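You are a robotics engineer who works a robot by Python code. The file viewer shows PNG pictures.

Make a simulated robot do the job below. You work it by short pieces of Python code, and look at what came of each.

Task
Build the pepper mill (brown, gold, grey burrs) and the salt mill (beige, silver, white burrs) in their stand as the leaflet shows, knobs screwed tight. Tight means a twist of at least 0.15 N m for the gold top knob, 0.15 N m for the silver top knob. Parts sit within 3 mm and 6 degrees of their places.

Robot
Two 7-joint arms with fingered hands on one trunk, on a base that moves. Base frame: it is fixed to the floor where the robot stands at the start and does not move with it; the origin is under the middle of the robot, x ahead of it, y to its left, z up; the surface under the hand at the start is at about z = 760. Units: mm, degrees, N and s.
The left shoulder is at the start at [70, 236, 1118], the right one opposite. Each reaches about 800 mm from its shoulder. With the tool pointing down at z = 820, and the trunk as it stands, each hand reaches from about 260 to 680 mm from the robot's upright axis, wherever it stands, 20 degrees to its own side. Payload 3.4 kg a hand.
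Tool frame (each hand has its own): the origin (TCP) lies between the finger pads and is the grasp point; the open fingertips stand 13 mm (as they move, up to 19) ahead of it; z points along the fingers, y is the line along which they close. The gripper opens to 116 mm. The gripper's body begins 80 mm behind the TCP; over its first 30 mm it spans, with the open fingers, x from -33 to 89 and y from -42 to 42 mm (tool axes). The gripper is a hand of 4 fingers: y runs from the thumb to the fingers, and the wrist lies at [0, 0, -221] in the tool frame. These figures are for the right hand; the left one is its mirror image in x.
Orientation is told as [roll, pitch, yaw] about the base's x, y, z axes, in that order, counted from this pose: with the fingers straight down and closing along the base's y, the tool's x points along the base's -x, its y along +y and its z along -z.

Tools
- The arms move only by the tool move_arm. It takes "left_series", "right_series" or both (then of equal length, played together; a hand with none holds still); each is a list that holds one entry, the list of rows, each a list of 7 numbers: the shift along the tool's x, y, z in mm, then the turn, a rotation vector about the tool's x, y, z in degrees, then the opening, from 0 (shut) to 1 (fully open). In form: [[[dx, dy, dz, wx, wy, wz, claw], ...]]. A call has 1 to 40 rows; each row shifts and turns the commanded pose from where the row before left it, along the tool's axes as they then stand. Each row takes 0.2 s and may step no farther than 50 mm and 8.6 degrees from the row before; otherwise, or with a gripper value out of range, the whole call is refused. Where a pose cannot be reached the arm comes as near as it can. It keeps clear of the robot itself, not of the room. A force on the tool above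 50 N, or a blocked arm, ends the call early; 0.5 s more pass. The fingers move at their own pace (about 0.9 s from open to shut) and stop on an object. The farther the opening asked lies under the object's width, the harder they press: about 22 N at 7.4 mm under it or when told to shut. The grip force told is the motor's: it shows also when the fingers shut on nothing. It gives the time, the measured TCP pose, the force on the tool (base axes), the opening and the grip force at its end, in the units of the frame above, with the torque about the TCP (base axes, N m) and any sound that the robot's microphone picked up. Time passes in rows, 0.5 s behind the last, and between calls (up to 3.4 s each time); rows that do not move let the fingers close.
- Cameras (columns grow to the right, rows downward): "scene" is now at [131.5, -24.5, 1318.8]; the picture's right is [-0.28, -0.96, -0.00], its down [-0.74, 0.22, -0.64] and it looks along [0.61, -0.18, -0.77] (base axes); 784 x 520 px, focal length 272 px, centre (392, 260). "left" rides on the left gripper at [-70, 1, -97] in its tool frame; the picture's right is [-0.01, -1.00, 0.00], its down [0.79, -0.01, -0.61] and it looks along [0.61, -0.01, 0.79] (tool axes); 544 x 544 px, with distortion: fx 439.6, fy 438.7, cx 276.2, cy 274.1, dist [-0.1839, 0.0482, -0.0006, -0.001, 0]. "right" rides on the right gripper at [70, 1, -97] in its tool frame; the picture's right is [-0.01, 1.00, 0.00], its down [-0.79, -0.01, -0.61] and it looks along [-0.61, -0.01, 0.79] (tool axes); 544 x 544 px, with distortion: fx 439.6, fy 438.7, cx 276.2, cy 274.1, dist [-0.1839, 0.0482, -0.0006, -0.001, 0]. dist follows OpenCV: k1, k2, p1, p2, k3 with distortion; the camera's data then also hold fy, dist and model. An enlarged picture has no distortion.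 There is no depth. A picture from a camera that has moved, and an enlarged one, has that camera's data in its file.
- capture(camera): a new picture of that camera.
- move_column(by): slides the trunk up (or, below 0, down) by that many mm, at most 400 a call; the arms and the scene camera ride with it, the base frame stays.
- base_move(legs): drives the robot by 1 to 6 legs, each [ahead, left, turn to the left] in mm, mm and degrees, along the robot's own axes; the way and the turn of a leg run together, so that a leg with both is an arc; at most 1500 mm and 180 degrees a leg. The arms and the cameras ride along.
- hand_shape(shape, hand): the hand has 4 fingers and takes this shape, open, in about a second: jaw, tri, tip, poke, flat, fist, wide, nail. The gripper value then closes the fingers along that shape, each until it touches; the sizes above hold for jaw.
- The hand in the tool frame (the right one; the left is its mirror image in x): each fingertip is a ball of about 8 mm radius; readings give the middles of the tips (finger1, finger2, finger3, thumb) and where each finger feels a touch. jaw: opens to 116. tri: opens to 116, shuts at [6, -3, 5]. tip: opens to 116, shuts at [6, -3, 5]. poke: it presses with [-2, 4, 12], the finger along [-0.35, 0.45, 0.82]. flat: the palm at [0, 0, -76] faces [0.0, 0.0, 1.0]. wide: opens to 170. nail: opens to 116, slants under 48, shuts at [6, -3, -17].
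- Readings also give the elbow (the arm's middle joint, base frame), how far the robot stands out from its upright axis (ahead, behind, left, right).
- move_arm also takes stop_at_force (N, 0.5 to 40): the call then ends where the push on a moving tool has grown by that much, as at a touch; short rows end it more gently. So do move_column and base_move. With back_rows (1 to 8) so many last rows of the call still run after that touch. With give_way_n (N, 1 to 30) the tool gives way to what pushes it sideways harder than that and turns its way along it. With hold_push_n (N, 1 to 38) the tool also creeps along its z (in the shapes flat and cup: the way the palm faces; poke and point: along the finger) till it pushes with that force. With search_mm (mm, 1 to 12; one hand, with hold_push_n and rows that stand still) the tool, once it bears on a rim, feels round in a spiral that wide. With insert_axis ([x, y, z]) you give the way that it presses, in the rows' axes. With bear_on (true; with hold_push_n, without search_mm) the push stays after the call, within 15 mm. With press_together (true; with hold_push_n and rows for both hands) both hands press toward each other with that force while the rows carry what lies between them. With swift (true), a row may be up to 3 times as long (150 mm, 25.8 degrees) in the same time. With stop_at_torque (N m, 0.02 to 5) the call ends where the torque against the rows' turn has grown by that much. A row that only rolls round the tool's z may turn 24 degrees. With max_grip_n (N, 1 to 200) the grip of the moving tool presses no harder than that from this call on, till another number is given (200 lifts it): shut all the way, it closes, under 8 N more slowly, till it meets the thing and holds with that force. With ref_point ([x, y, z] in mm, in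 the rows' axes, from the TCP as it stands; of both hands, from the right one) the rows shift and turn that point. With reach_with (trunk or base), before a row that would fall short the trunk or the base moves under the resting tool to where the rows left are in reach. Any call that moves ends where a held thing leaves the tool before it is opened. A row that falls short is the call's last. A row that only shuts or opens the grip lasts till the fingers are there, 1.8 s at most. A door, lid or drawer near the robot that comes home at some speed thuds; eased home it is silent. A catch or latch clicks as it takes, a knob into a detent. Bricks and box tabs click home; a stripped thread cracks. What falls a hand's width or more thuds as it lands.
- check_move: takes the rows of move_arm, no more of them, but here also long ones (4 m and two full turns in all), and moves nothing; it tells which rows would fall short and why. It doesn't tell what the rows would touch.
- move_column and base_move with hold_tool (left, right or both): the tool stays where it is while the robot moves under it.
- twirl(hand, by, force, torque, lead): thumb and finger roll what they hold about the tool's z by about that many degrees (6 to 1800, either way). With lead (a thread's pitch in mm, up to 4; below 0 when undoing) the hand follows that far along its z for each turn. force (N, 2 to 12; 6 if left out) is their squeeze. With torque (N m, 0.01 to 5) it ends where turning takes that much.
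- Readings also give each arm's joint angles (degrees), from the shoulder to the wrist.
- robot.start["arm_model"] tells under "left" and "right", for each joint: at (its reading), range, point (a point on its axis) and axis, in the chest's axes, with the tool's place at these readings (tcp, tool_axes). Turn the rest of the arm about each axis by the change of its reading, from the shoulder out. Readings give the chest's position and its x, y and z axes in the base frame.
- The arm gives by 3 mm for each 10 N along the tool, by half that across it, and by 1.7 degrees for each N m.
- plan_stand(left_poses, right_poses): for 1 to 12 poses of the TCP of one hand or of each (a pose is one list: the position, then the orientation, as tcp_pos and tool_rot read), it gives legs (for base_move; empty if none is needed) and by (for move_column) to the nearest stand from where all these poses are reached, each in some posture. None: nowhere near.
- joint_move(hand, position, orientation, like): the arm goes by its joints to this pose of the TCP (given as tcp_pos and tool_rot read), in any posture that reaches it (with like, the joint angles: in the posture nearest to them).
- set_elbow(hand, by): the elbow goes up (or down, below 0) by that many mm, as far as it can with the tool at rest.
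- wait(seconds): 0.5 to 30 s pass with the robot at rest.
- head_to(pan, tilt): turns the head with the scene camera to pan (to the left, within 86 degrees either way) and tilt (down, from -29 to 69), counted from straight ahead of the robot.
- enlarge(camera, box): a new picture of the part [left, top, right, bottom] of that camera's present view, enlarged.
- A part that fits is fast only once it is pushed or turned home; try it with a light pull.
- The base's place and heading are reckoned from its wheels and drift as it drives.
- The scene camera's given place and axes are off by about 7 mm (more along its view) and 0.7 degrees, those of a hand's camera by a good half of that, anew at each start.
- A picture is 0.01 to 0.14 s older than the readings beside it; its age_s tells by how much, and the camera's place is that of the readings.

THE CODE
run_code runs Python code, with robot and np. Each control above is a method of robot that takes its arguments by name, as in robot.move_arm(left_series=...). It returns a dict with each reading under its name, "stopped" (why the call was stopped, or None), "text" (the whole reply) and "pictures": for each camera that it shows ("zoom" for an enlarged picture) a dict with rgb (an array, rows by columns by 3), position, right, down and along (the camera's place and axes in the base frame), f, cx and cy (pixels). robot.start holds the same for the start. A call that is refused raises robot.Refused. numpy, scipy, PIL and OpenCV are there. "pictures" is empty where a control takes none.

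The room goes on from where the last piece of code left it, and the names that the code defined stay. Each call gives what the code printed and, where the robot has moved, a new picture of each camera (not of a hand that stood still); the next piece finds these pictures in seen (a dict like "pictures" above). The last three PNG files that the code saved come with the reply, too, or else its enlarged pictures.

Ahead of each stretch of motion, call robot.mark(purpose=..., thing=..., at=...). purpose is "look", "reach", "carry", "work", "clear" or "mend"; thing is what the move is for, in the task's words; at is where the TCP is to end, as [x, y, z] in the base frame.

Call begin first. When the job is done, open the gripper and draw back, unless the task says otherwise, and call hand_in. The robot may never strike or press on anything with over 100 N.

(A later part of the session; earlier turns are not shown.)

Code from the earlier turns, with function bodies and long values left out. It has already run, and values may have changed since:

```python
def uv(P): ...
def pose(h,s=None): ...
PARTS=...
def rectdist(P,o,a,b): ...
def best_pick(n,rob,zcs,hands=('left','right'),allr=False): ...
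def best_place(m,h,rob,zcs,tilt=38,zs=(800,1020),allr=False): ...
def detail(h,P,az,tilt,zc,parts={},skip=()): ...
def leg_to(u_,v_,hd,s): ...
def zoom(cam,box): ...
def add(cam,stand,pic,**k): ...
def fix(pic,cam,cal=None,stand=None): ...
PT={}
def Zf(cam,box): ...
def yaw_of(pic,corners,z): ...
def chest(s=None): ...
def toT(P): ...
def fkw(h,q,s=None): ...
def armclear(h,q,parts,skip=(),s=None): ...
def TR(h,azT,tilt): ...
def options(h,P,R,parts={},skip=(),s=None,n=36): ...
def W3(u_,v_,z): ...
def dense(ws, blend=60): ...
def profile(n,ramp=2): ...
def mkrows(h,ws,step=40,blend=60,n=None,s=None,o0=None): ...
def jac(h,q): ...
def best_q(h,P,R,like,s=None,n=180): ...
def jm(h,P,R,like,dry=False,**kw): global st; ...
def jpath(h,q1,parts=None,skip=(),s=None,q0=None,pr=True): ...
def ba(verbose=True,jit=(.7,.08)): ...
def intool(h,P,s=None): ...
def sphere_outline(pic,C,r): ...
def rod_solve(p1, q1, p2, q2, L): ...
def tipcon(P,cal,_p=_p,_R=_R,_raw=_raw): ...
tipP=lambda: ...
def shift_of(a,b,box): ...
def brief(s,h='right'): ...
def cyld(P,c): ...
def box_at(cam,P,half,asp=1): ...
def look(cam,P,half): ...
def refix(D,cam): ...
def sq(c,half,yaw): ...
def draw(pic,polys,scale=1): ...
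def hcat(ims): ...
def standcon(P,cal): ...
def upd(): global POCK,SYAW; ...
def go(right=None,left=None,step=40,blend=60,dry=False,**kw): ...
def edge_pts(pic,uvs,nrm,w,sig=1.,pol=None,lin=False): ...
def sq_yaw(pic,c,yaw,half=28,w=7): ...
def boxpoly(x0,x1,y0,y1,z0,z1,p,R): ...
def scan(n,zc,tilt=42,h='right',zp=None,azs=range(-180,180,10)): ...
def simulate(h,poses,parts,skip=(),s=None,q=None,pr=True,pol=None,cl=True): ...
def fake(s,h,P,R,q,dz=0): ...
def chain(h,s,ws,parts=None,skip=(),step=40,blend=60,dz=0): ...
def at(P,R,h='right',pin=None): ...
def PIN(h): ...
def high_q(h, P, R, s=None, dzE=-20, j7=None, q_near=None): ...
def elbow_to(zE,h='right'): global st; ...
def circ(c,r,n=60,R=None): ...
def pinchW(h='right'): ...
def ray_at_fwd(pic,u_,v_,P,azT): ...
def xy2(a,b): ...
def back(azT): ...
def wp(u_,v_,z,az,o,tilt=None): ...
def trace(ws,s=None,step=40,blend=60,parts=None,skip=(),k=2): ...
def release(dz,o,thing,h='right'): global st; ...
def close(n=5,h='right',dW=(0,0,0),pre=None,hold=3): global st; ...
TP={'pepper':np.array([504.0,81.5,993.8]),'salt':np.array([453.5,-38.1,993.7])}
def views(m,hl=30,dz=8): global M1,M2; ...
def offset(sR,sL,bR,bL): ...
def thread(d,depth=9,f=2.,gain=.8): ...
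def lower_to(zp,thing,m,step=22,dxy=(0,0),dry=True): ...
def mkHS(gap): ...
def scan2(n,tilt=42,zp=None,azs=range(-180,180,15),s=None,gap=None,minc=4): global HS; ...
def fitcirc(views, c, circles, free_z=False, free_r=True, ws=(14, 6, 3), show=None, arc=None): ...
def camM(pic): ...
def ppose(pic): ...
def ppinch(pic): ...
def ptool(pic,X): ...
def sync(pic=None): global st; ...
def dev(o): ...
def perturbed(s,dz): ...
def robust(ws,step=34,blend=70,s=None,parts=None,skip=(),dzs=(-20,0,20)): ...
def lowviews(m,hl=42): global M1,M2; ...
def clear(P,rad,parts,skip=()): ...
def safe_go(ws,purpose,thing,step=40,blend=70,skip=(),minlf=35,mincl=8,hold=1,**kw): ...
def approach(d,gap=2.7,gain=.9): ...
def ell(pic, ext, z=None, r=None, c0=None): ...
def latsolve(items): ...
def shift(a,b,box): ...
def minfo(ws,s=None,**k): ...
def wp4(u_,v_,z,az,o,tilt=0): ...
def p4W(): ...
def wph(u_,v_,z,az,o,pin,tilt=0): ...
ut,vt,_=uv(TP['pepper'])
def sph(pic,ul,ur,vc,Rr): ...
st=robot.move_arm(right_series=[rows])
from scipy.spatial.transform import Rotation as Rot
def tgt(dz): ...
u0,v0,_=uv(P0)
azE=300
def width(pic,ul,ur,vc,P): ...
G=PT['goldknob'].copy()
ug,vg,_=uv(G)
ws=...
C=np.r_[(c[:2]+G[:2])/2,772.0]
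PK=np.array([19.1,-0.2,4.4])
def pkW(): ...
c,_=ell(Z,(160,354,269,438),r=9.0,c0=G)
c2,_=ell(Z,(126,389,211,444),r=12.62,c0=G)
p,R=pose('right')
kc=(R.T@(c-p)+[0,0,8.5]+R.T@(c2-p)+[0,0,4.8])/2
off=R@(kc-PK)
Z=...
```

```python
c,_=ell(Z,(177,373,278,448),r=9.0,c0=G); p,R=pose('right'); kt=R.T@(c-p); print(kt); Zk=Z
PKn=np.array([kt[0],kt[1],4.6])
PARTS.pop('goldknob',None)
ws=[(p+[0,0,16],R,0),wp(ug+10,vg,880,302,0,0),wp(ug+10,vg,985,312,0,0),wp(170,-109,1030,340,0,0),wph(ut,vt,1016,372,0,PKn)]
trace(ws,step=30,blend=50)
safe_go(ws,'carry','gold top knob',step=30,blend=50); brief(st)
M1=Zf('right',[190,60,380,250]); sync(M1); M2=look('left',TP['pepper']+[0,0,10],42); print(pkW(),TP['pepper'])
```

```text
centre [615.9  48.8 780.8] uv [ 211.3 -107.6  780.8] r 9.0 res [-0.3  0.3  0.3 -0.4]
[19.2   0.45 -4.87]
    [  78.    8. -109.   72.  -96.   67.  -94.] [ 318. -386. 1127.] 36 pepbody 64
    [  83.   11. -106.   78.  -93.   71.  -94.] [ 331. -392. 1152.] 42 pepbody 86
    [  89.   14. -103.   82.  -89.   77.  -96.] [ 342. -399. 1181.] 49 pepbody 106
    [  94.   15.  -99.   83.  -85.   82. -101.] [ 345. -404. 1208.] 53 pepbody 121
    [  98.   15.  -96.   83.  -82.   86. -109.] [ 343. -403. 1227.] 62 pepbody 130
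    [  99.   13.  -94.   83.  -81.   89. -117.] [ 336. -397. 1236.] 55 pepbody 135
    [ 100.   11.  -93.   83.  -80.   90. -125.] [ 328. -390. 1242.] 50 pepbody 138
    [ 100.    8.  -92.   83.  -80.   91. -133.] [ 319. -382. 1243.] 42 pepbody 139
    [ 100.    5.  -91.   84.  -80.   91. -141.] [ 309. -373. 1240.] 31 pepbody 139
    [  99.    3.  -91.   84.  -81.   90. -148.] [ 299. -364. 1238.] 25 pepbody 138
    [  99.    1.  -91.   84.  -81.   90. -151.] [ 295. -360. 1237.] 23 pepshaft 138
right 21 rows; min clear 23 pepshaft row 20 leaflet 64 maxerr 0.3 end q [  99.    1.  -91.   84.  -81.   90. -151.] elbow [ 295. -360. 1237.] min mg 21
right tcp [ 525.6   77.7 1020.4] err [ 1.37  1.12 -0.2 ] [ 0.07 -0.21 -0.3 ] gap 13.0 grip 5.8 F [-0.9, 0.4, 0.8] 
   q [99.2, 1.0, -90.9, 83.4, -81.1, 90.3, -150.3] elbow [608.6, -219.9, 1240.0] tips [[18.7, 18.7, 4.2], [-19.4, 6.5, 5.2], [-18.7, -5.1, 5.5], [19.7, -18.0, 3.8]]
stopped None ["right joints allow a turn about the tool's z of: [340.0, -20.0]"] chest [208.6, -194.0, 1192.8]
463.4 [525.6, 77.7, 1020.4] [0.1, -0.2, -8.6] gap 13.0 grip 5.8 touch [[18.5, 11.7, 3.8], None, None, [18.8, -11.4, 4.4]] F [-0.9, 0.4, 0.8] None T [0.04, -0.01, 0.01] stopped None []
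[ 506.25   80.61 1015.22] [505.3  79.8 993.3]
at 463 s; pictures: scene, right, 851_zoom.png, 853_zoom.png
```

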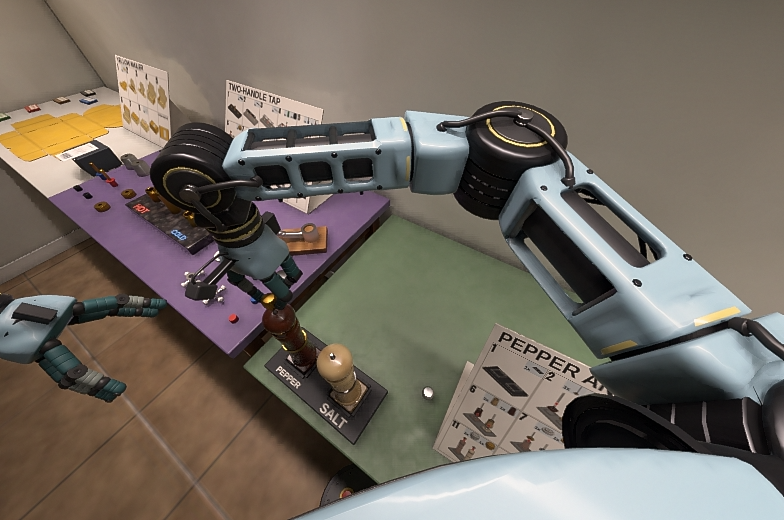

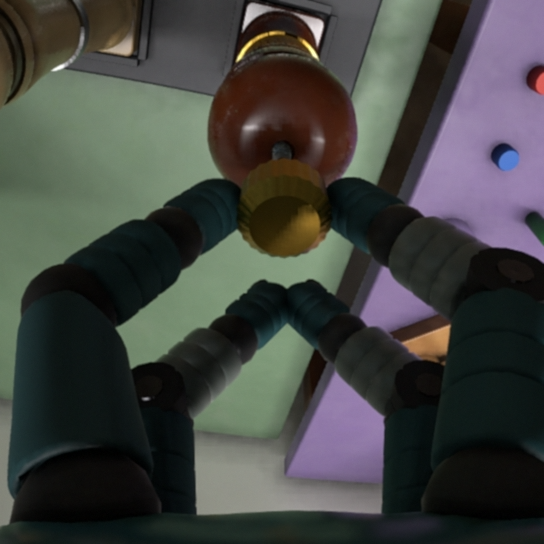

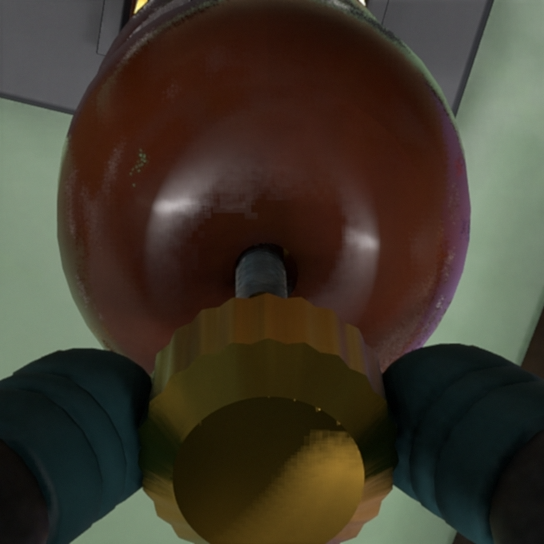

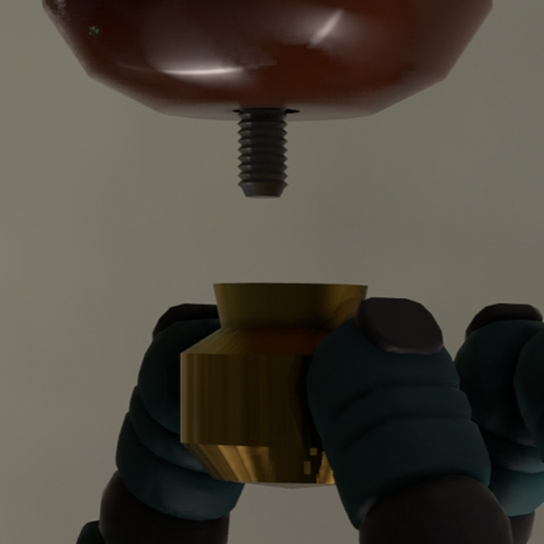

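```python
Pm=TP['pepper']
d2=latsolve([(M1,(261.5,285),Pm,(268.5,440),Pm),(M2,(263,197),Pm,(290.5,284),Pm)]); print(d2)
approach(np.r_[d2,-10.2],gap=2.2)
M1=Zf('right',[190,60,380,250]); sync(M1); M2=look('left',TP['pepper']+[0,0,6],36); print(pkW())
```

```text
n [0.14 0.99] e -0.21
n [0.91 0.41] e -3.11
[-3.53  0.27]
right tcp [ 522.2   78.  1013.8] err [ 0.24 -0.19  2.06] [-0.14  0.18 -0.04] gap 13.0 grip 6.3 F [-0.3, 0.0, 0.3] 
   q [99.4, 0.9, -92.3, 84.1, -80.8, 88.7, -149.8] elbow [606.8, -218.1, 1238.8] tips [[18.7, 18.7, 4.2], [-19.4, 6.5, 5.2], [-18.7, -5.1, 5.5], [19.7, -18.0, 3.8]]
stopped None ["right joints allow a turn about the tool's z of: [340.0, -20.0]"] chest [208.6, -194.1, 1193.2]
[ 503.51   79.6  1007.2 ]
at 465 s; pictures: scene, right, 856_zoom.png, 858_zoom.png
```

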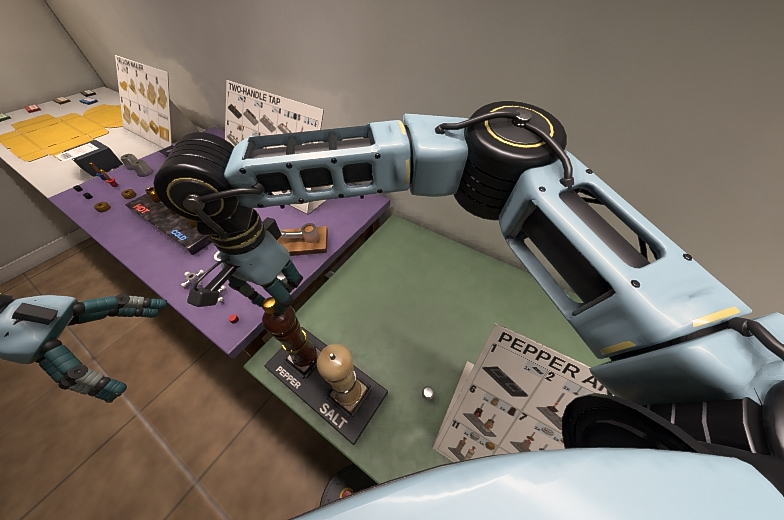

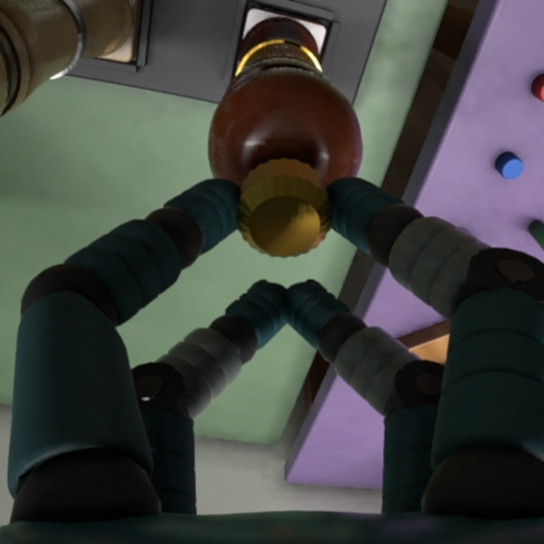

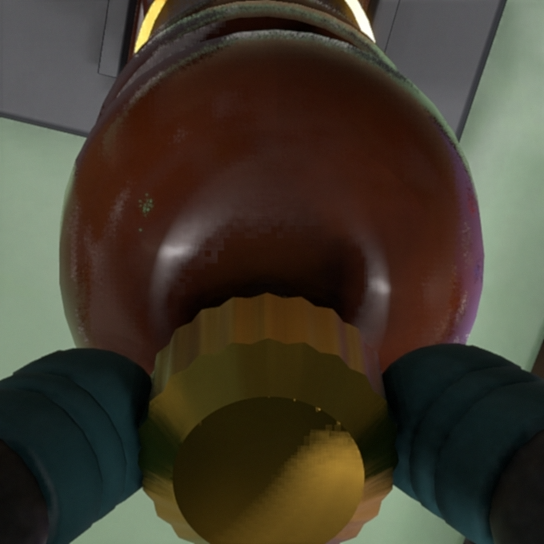

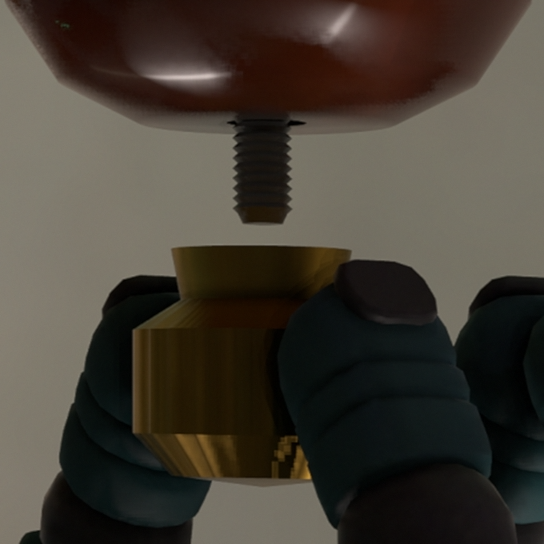

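```python
p,R=pose('right')
robot.mark(purpose='carry',thing='gold top knob',at=list(map(float,p+[0,0,-5])))
go(right=[(p+[0.1,0.1,-8],R,0)],step=1.2,blend=0.1,stop_at_force=1.8); brief(st)
M1=Zf('right',[190,60,380,250]); sync(M1); M2=look('left',TP['pepper']+[0,0,6],36); print(pkW())
```

```text
right tcp [ 522.3   78.2 1005.1] err [-0.19  1.2   1.39] [-0.19  0.17  0.07] gap 12.9 grip 6.4 F [-0.8, 0.5, -0.4] 
   q [98.7, 0.8, -93.0, 84.2, -81.4, 88.0, -149.7] elbow [604.0, -217.5, 1234.5] tips [[18.7, 18.7, 4.2], [-19.4, 6.5, 5.2], [-18.7, -5.1, 5.5], [19.7, -18.0, 3.8]]
stopped None ["right joints allow a turn about the tool's z of: [340.0, -20.0]"] chest [208.6, -194.1, 1193.2]
466.9 [522.3, 78.2, 1005.1] [0.1, -0.2, -8.6] gap 12.9 grip 6.4 touch [[18.9, 11.9, 3.8], None, None, [19.2, -12.2, 3.9]] F [-0.8, 0.5, -0.4] None T [0.03, 0.0, 0.01] stopped None []
[ 502.55   80.55 1000.73]
at 467 s; pictures: scene, right, 861_zoom.png, 863_zoom.png
```

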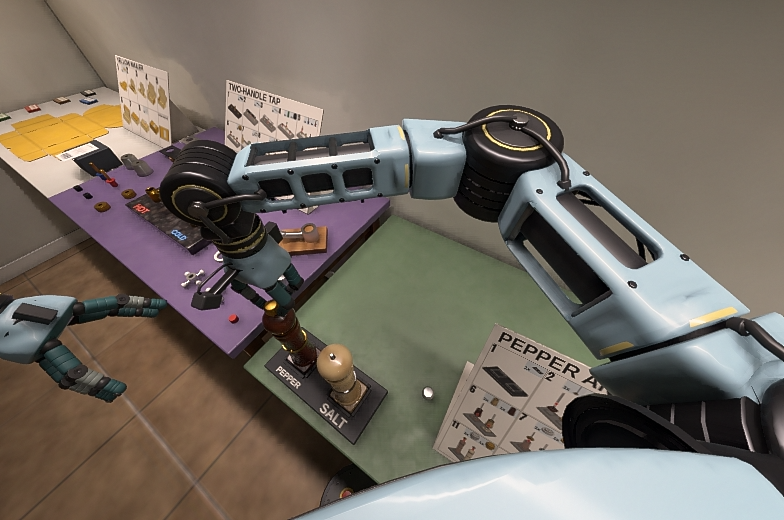

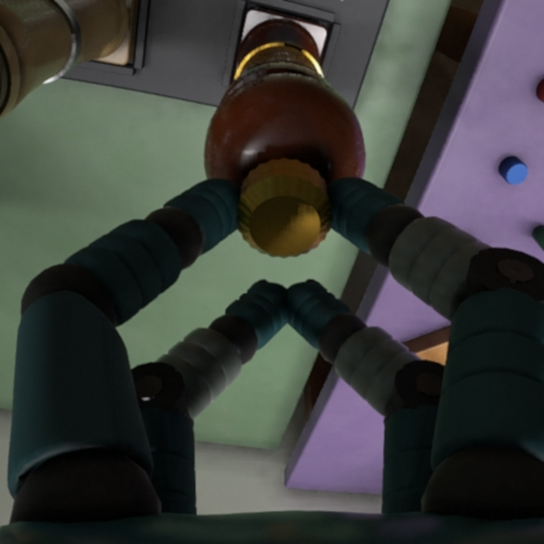

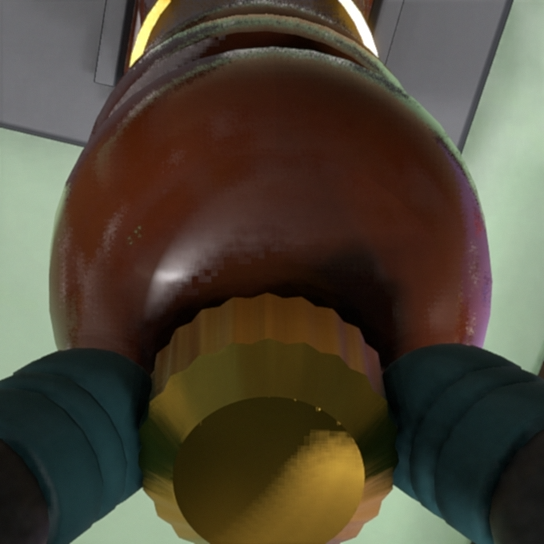

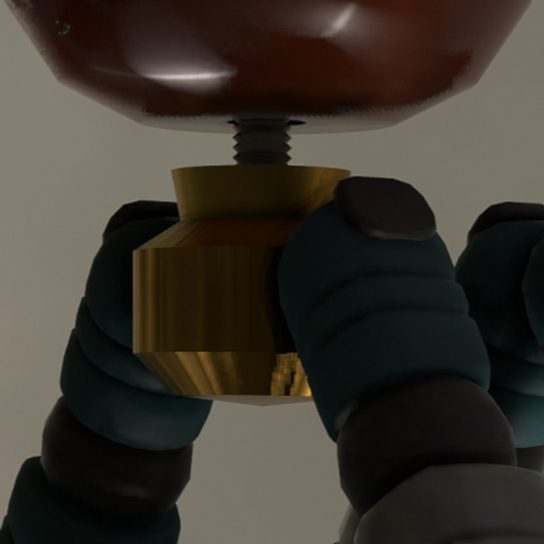

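```python
p,R=pose('right')
go(right=[(p+[0,0,-5],R,0)],step=0.8,blend=0.1,stop_at_force=1.8); brief(st)
M1=Zf('right',[190,60,380,250]); sync(M1); M2=look('left',TP['pepper']+[0,0,6],36); print(pkW())
```

```text
right tcp [ 522.3   78.3 1004.7] err [0.86 0.44 4.48] [-0.09  0.07  0.04] gap 12.9 grip 6.3 F [-0.5, -0.1, -1.7] 
   q [98.7, 0.8, -93.0, 84.2, -81.5, 88.0, -149.7] elbow [604.0, -217.5, 1234.5] tips [[18.7, 18.7, 4.2], [-19.4, 6.5, 5.2], [-18.7, -5.1, 5.5], [19.7, -18.0, 3.8]]
stopped stopped in row 1 (right hand): the force on the tool changed by as much as was asked; the commanded pose now lies on the row's line, as far along as the tool got ["right joints allow a turn about the tool's z of: [340.0, -20.0]", "stopped in row 1 (right hand): the force on the tool changed by as much as was asked; the commanded pose now lies on the row's line, as far along as the tool got"] chest [208.7, -193.9, 1193.2]
467.6 [522.3, 78.3, 1004.7] [0.1, -0.2, -8.6] gap 12.9 grip 6.3 touch [[19.9, 12.1, 3.9], None, None, [18.9, -12.4, 5.1]] F [-0.5, -0.1, -1.7] None T [-0.01, -0.05, 0.02] stopped stopped in row 1 (right hand): the force on the tool changed by as much as was asked; the commanded pose now lies on the row's line, as far along as the tool got ["stopped in row 1 (right hand): the force on the tool changed by as much as was asked; the commanded pose now lies on the row's line, as far along as the tool got"]
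[ 502.51   80.73 1000.26]
at 468 s; pictures: scene, 866_zoom.png, 868_zoom.png
```

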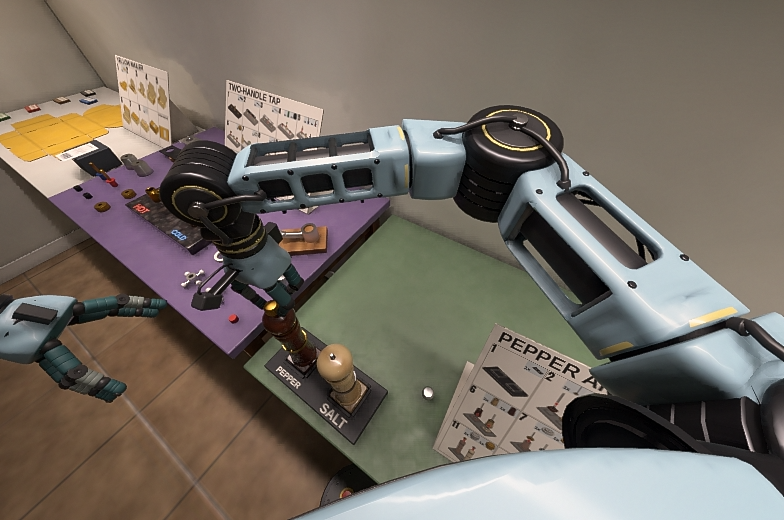

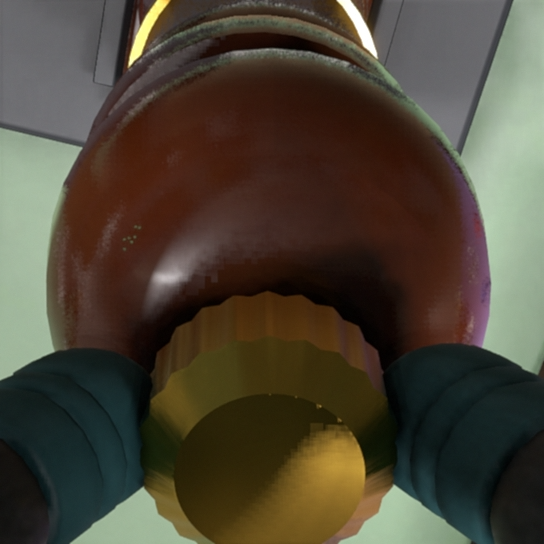

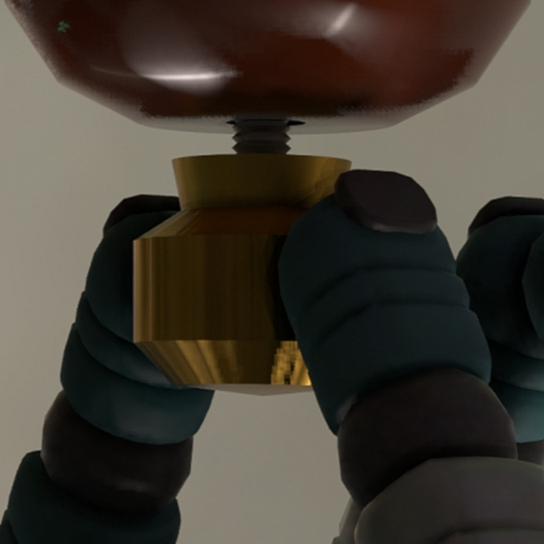

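```python
p0,R0=pose('right'); Zp=M1; Ap=M2
robot.mark(purpose='work',thing='gold top knob',at=list(map(float,p0)))
st=robot.twirl(hand='right',by=10,force=4)
print(st['text'][:1500]); brief(st)
M1=Zf('right',[190,60,380,250]); M2=look('left',TP['pepper']+[0,0,6],36)
```

```text
clock: 473.2
left_tcp_pos: [406.9, 267.5, 984.7]
left_tool_rot: [-0.2, 40.2, 107.6]
left_wrist_force: [-0.3, 1.2, 0.0]
left_mean force: [-0.09, -0.05, 0.08]
left_wrist_torque: [-0.02, 0.01, -0.03]
left_finger_gap: 115.9
left_grasp_force: 0.2
left_shape: tip
left_fingertips: [[-19.2, 65.9, 5.2], [19.2, 66.0, 4.9], [18.5, -66.5, 4.7], [-18.9, -65.5, 5.2]]
left_joint angles: [79.8, 84.0, -85.5, 100.2, -51.9, 82.4, 0.3]
left_elbow: [74.4, 308.6, 1185.6]
right_tcp_pos: [522.1, 78.0, 1005.0]
right_tool_rot: [0.2, -0.1, -18.4]
right_wrist_force: [0.5, 0.1, 1.3]
right_mean force: [-0.09, -0.38, 0.16]
right_wrist_torque: [0.0, -0.01, -0.02]
right_finger_gap: 12.5
right_grasp_force: 0.1
right_shape: tip
right_fingertips: [[19.2, 18.7, 4.1], [-19.8, 11.1, 5.1], [-19.1, -7.8, 5.3], [17.8, -18.7, 4.5]]
right_touch: [[18.3, 11.5, 5.3], -, -, [18.6, -12.8, 5.2]]
right_joint angles: [98.9, 0.9, -93.2, 84.3, -81.2, 87.7, -139.9]
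right_elbow: [604.0, -217.5, 1234.5]
trunk travel left (down, up): [-700.0, 240.0]
robot x, y, heading: [202.1, -195.6, 28.8]
stands out: [477.0, 263.0, 564.0, 289.0]
chest position: [208.4, -194.4, 1193.2]
chest axes: [[0.8763, 0.4818, -0.0023], [-0.4818, 0.8763, -0.0016], [0.0012, 0.0025, 1.0]]
head pan, tilt: [-16.5, 50.4]
fingers rolled: 10.0
strokes: 1
473.2 [522.1, 78.0, 1005.0] [0.2, -0.1, -18.4] gap 12.5 grip 0.1 touch [[18.3, 11.5, 5.3], None, None, [18.6, -12.8, 5.2]] F [0.5, 0.1, 1.3] [-0.09, -0.38, 0.16] T [0.0, -0.01, -0.02] stopped None ['fingers rolled: 10.0', 'strokes: 1']
at 473 s; pictures: scene, right, 871_zoom.png, 873_zoom.png
```

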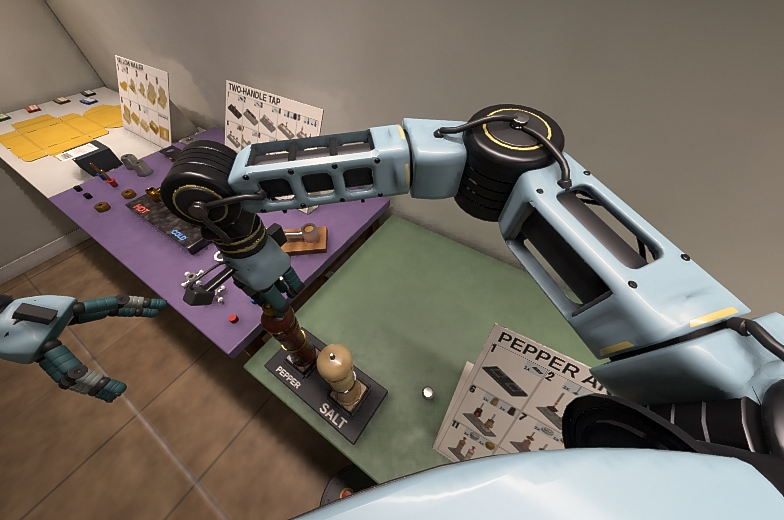

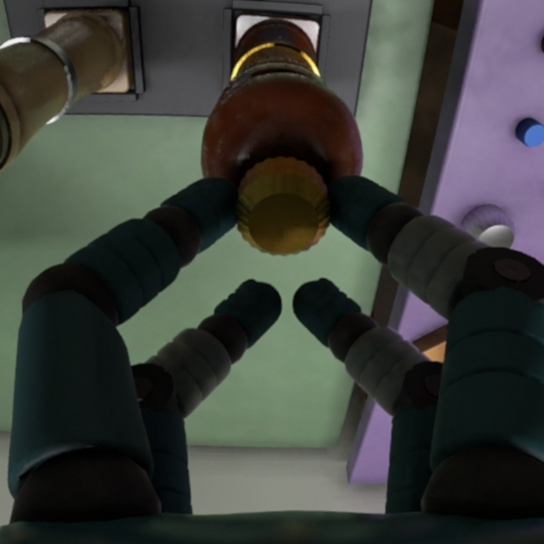

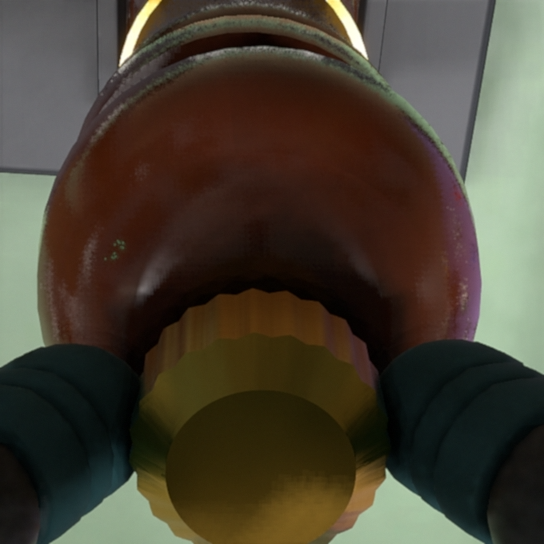

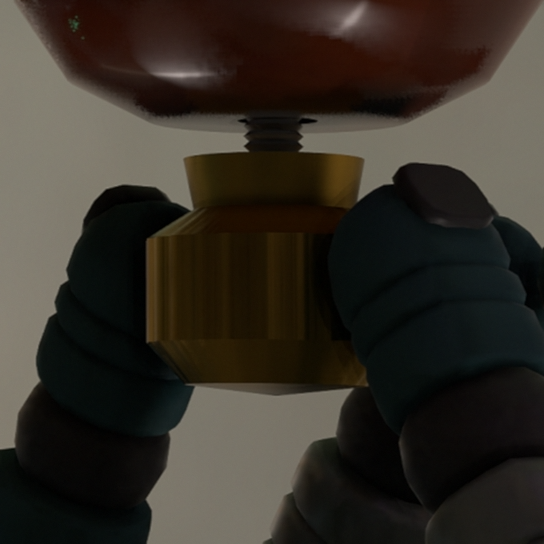

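```python
K0=p0+R0@PKn
p,R=pose('right'); Kn=p+R@PKn; print(K0,Kn,K0-Kn)
dW=np.r_[(K0-Kn)[:2]*.9,0]
robot.mark(purpose='work',thing='gold top knob',at=list(map(float,p+dW)))
close(6,dW=tuple(dW),hold=4)
M1=Zf('right',[190,60,380,250]); sync(M1); M2=look('left',TP['pepper']+[0,0,6],36)
p,R=pose('right'); print(p+R@PKn-K0)
S=look('scene',[503.5,81.5,793],24)
```

```text
[ 502.51   81.39 1000.06] [ 504.04   84.5  1000.37] [-1.53 -3.11 -0.31]
474.6 [521.2, 75.1, 1004.1] [0.2, -0.1, -18.5] gap 12.8 grip 5.9 touch [[17.9, 12.8, 5.5], None, None, [18.9, -12.0, 3.9]] F [0.3, 0.9, 0.0] [-0.15, 0.13, 0.06] T [0.0, -0.03, 0.0] stopped None []
[[19.2, 18.7, 4.1], [-19.1, 7.2, 3.9], [-19.9, -4.7, 4.2], [19.1, -18.7, 3.7]]
[ 1.25 -0.62  0.32]
at 475 s; pictures: scene, 876_zoom.png, 878_zoom.png, 880_zoom.png
```

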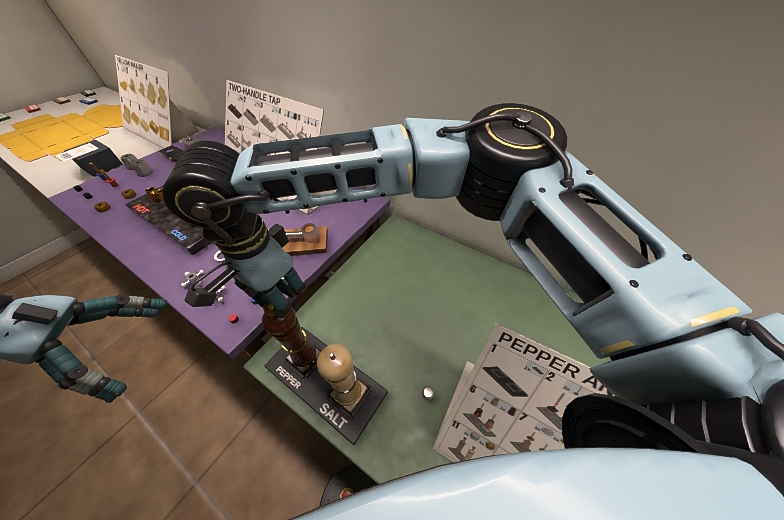

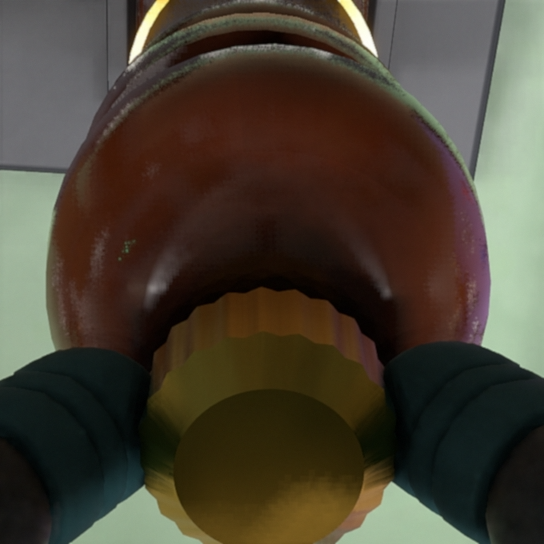

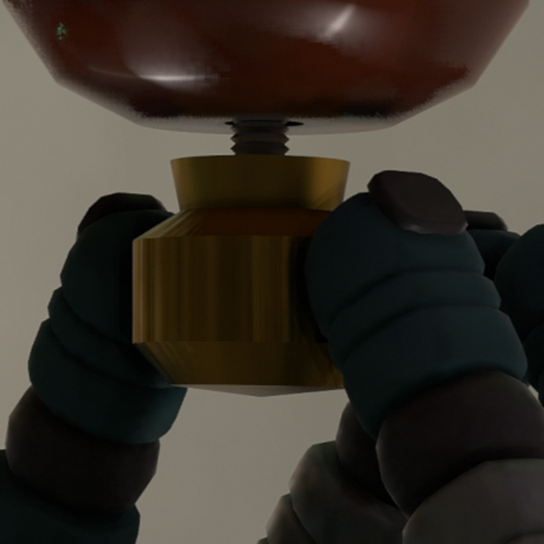

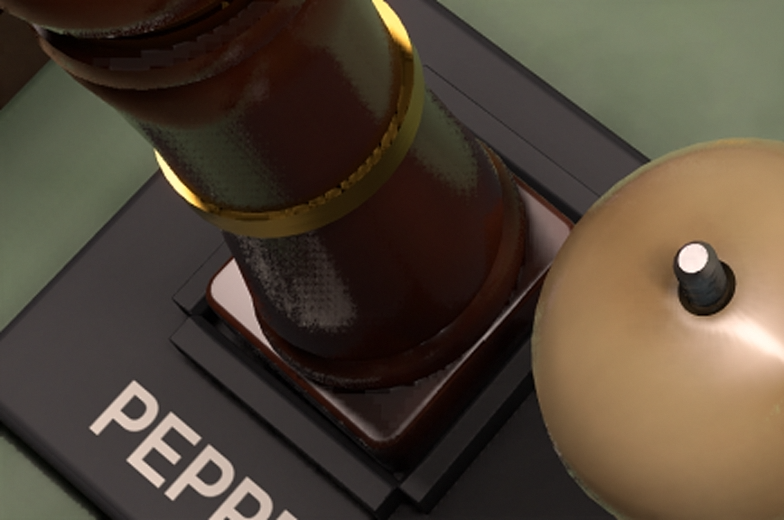

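```python
PKn=np.array([19.4,0.3,4.6])
def turn(total,per,o,**kw):
    global st
    n=int(np.ceil(abs(total)/per)); rows=[[0,0,0,0,0,float(total/n),float(o)] for _ in range(n)]
    st=robot.move_arm(right_series=[rows],ref_point=list(map(float,PKn)),**kw); return st
def knobW():
    p,R=pose('right'); return p+R@PKn
try:
    turn(144,12,0,stop_at_torque=0.12)
except robot.Refused as e:
    print('refused',e)
brief(st); print(knobW()-K0, st['right_joint angles'])
M1=Zf('right',[190,60,380,250]); M2=look('left',TP['pepper']+[0,0,6],36)
```

```text
refused row 1 steps farther than a row can; nothing moved
474.6 [np.float64(521.7945123483684), np.float64(74.2287471339365), np.float64(1005.0467818697174)] [np.float64(0.3595289018725471), np.float64(-0.20505863174199945), np.float64(-18.481774988392537)] gap 12.8 grip 5.9 touch [[17.9, 12.8, 5.5], None, None, [18.9, -12.0, 3.9]] F [0.3, 0.9, 0.0] [-0.15, 0.13, 0.06] T [0.0, -0.03, 0.0] stopped None []
[ 1.01 -0.7   0.32] [98.9, 1.5, -93.2, 85.3, -81.2, 87.6, -139.4]
at 475 s; pictures: scene, 883_zoom.png, 885_zoom.png
```

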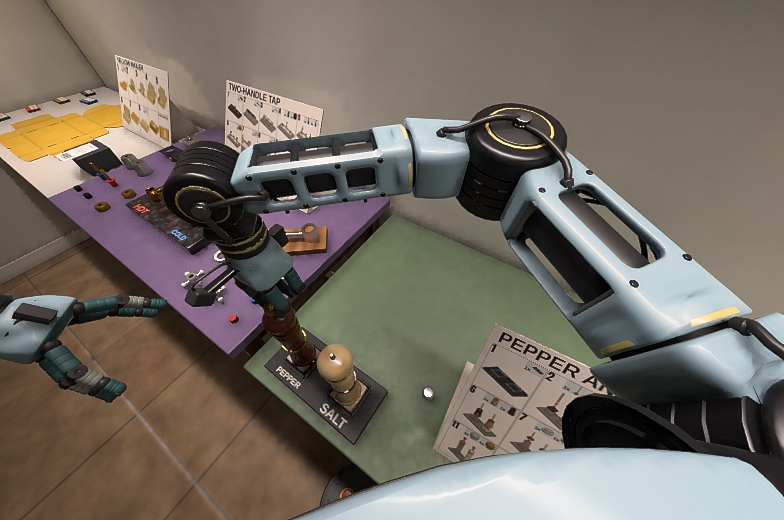

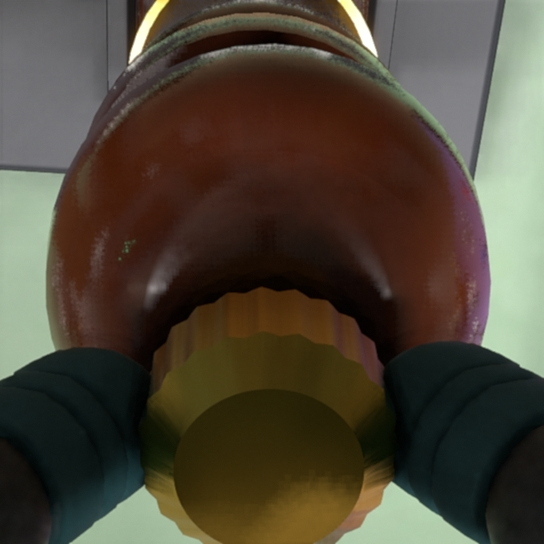

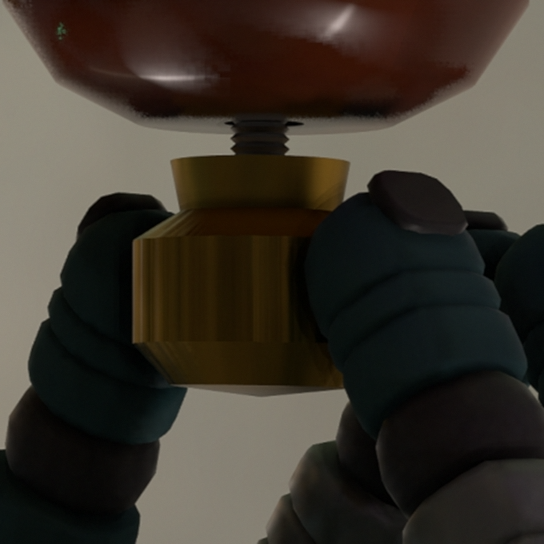

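```python
def turn(total,per,o,lead=0.0,**kw):
    global st
    n=int(np.ceil(abs(total)/per-1e-6)); rows=[[0,0,float(lead*total/360/n),0,0,float(total/n),float(o)] for _ in range(n)]
    st=robot.move_arm(right_series=[rows],ref_point=list(map(float,PKn)),**kw); return st
turn(144,8.5,0,lead=1.0,stop_at_torque=0.12)
brief(st); print(knobW()-K0, st['right_joint angles'])
M1=Zf('right',[190,60,380,250]); M2=look('left',TP['pepper']+[0,0,6],36)
```

```text
478.6 [483.7, 75.6, 1005.3] [0.2, -0.1, -162.5] gap 12.8 grip 6.0 touch [[17.5, 12.1, 5.4], None, None, [19.0, -11.7, 3.7]] F [-0.3, 0.0, 0.6] None T [-0.02, 0.01, 0.03] stopped None []
[-0.22 -0.26  0.61] [105.1, -2.1, -98.0, 87.9, -74.4, 82.4, 9.1]
at 479 s; pictures: scene, right, 888_zoom.png, 890_zoom.png
```

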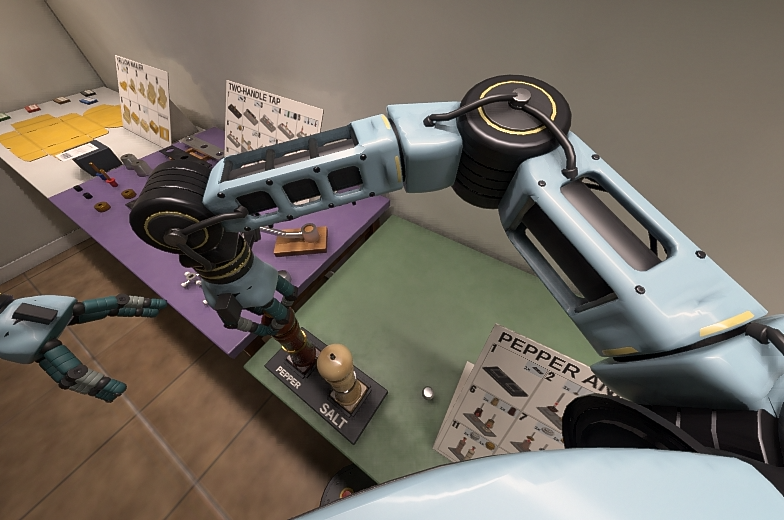

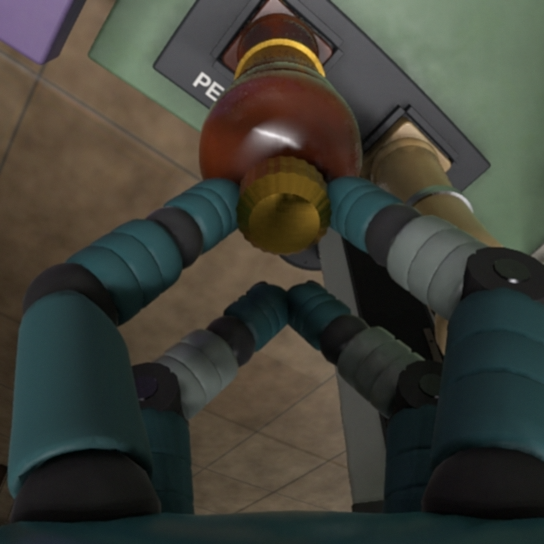

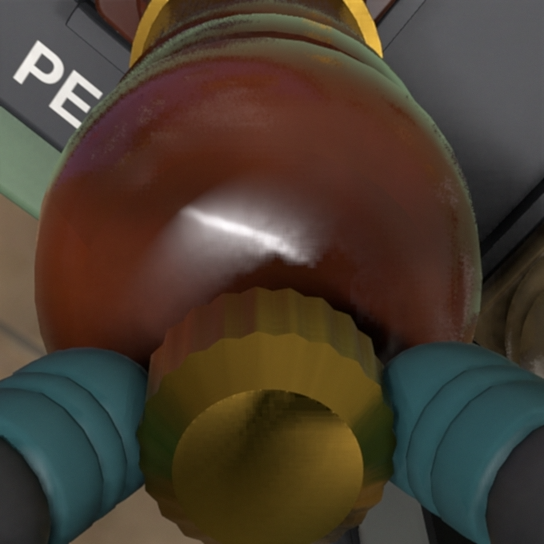

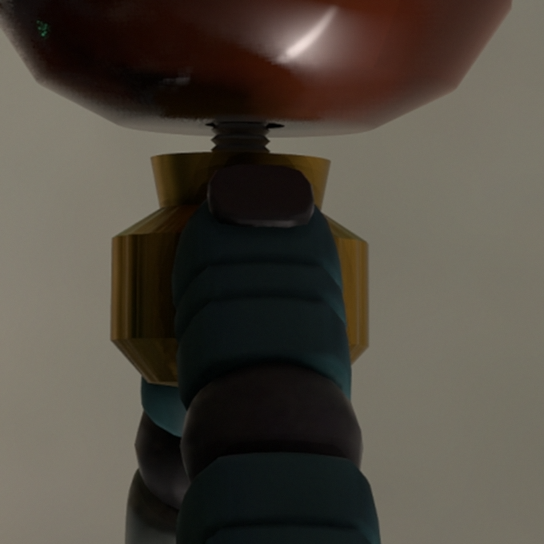

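```python
Ld=np.array([0.91,0.41,0])
PKn=np.array([18.5,0.3,4.6])
def turn(total,per,o,lead=0.0,dW=(0,0,0),nfix=4,o0=None,**kw):
    global st
    n=int(np.ceil(abs(total)/per-1e-6)); p,R=pose('right'); rows=[]; dW=np.array(dW,float)
    for i in range(n):
        d=(R.T@dW/nfix if i<nfix else np.zeros(3))+[0,0,lead*total/360/n]
        rows.append([float(d[0]),float(d[1]),float(d[2]),0,0,float(total/n),float(o)])
        R=R@Rot.from_rotvec([0,0,np.radians(total/n)]).as_matrix()
    st=robot.move_arm(right_series=[rows],ref_point=list(map(float,PKn)),**kw); return st
turn(153,8.5,0,lead=1.0,dW=Ld*1.9,stop_at_torque=0.12)
brief(st); print(knobW()-K0, st['right_joint angles'])
M1=Zf('right',[190,60,380,250]); M2=look('left',TP['pepper']+[0,0,6],36)
```

```text
482.8 [517.6, 95.8, 1004.7] [-0.1, 0.1, 44.9] gap 12.7 grip 5.9 touch [[18.2, 11.9, 5.4], None, None, [19.3, -11.8, 3.4]] F [-0.3, -0.7, -0.3] None T [0.02, 0.0, 0.03] stopped None []
[1.77 1.56 0.07] [115.7, -6.9, -111.4, 78.7, -58.9, 73.3, 150.0]
at 483 s; pictures: scene, right, 893_zoom.png, 895_zoom.png
```

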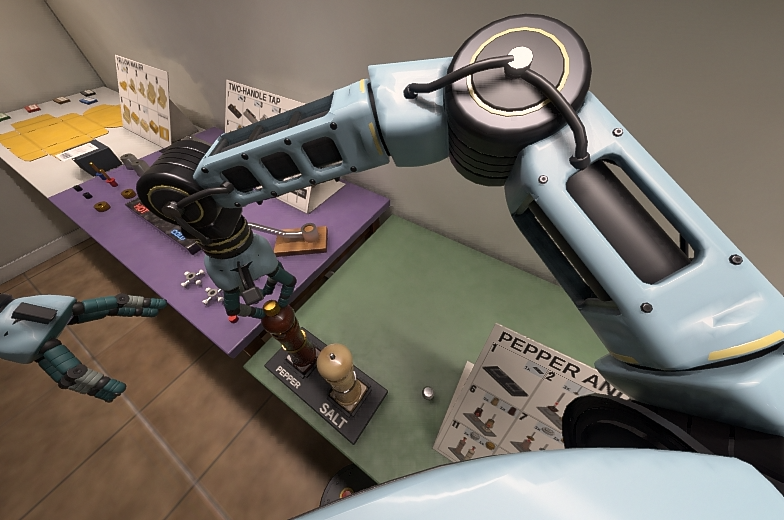

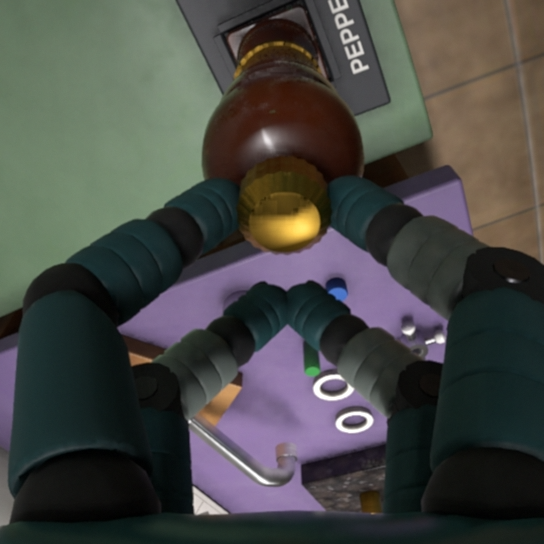

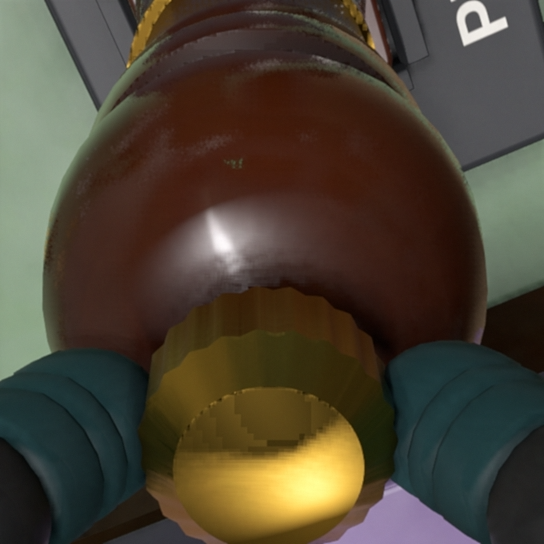

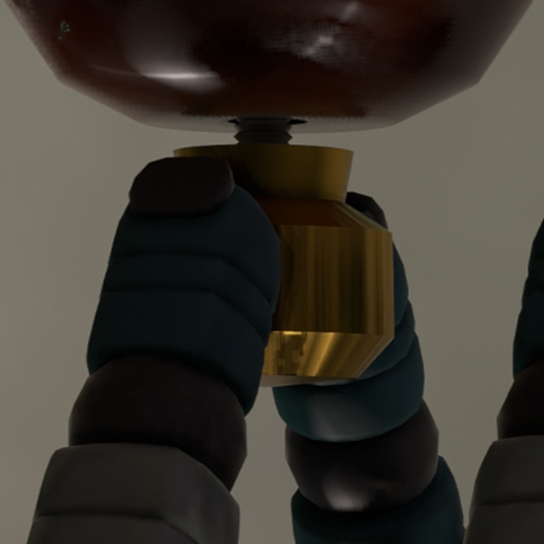

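```python
def swing_back(total=-306,per=17,oo=.37,oe=.3):
    global st
    n=int(np.ceil(abs(total)/per-1e-6))
    rows=[[0,0,0,0,0,0,oo]]+[[0,0,0,0,0,float(total/n*w),float(oo if i<n-1 else oe)] for i,w in enumerate([.5]+[1]*(n-1)+[.5])]+[[0,0,0,0,0,0,oe]]
    st=robot.move_arm(right_series=[rows],ref_point=list(map(float,PKn)),swift=True); return st
swing_back(); brief(st); print(knobW()-K0, st['right_joint angles'])
M1=Zf('right',[190,100,380,290]); sync(M1); M2=look('left',TP['pepper']+[0,0,6],36)
```

```text
488.3 [522.5, 79.9, 1005.1] [-0.2, -0.2, -9.4] gap 33.7 grip 0.1 touch None F [-0.8, -0.1, 0.3] None T [0.0, -0.02, 0.01] stopped None []
[1.8  1.81 0.37] [96.9, 0.7, -91.5, 83.8, -83.2, 89.4, -148.8]
at 488 s; pictures: scene, right, 898_zoom.png, 900_zoom.png
```

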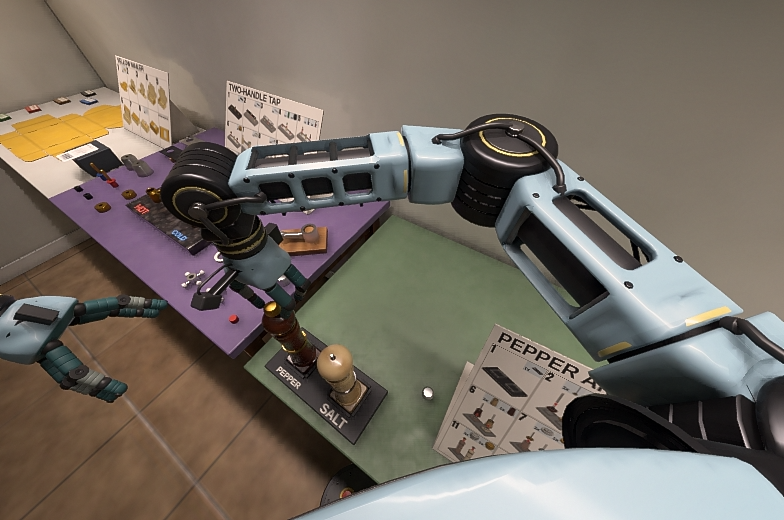

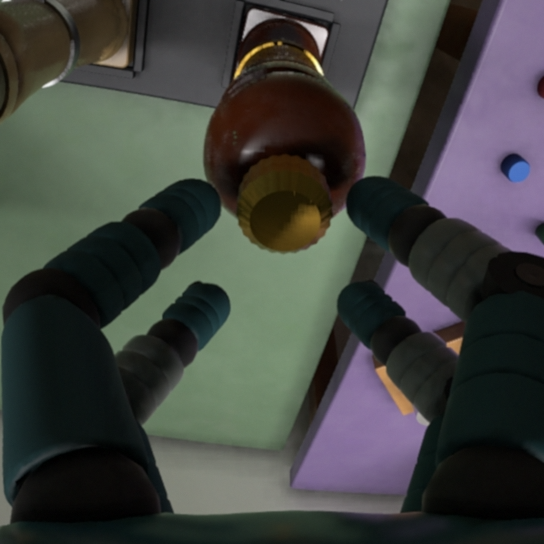

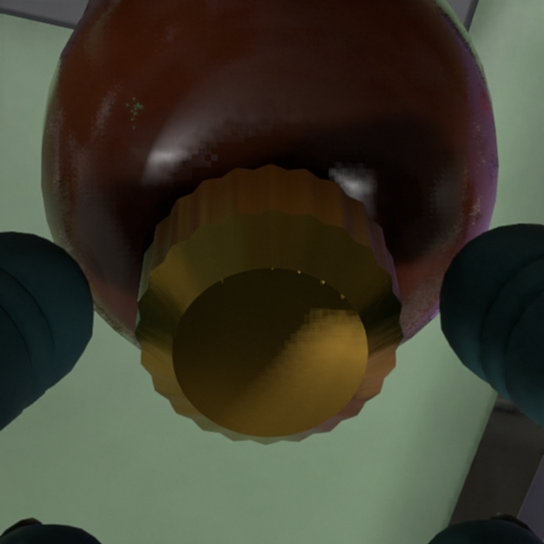

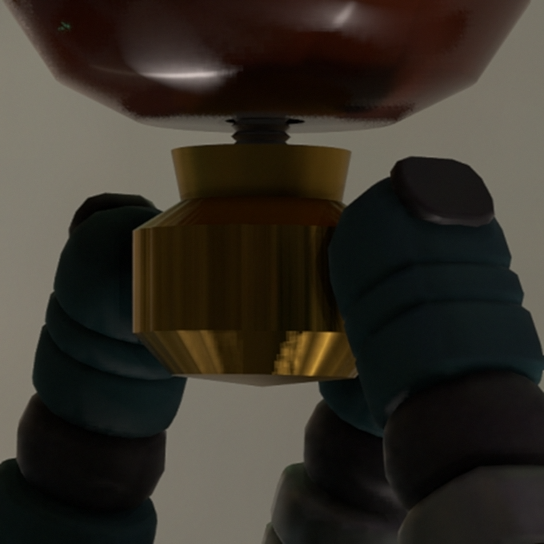

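```python
def knob_off(pic,ext):
    c,_=ell(pic,ext,r=9.0,c0=knobW()+[0,0,9]); p,R=pose('right'); k=R.T@(c-p); print('knob top in tool',np.round(k,2)); return k
k=knob_off(M1,(172,368,267,437))
p,R=pose('right'); off=R@(k-np.array([19.2,0.2,-4.9])); print(off)
close(9,dW=tuple(np.clip(off*.7,-1.5,1.5)),hold=2)
turn(306,8.5,0,lead=1.0,stop_at_torque=0.12)
brief(st); print(knobW()-K0, st['right_joint angles'])
M1=Zf('right',[190,100,380,290]); M2=look('left',TP['pepper']+[0,0,6],36)
```

```text
centre [ 501.8   80.8 1008.8] uv [  93.2 -117.1 1008.8] r 9.0 res [-0.1  0.1  0.1 -0.2]
knob top in tool [19.9  0.  -4.1]
[-0.72 -0.08 -0.81]
490.2 [521.9, 79.6, 1004.4] [-0.2, -0.3, -9.5] gap 13.3 grip 8.7 touch [[19.5, 12.1, 4.0], None, None, [18.1, -11.2, 4.2]] F [-0.2, -0.9, 0.2] [0.16, -0.54, 0.24] T [-0.03, -0.01, -0.02] stopped None []
[[19.4, 17.6, 4.5], [-18.7, 5.9, 3.4], [-19.3, -6.7, 3.9], [18.8, -18.2, 4.1]]
498.0 [517.8, 95.1, 1002.8] [0.0, -0.2, 44.8] gap 13.5 grip 9.0 touch [[19.4, 12.2, 4.7], None, None, [18.6, -11.3, 4.3]] F [0.0, 0.8, 0.2] None T [0.03, -0.05, 0.04] stopped None []
[ 1.96  0.9  -1.92] [115.7, -6.8, -111.3, 79.3, -59.3, 73.0, 150.6]
at 498 s; pictures: scene, right, 904_zoom.png, 906_zoom.png
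```

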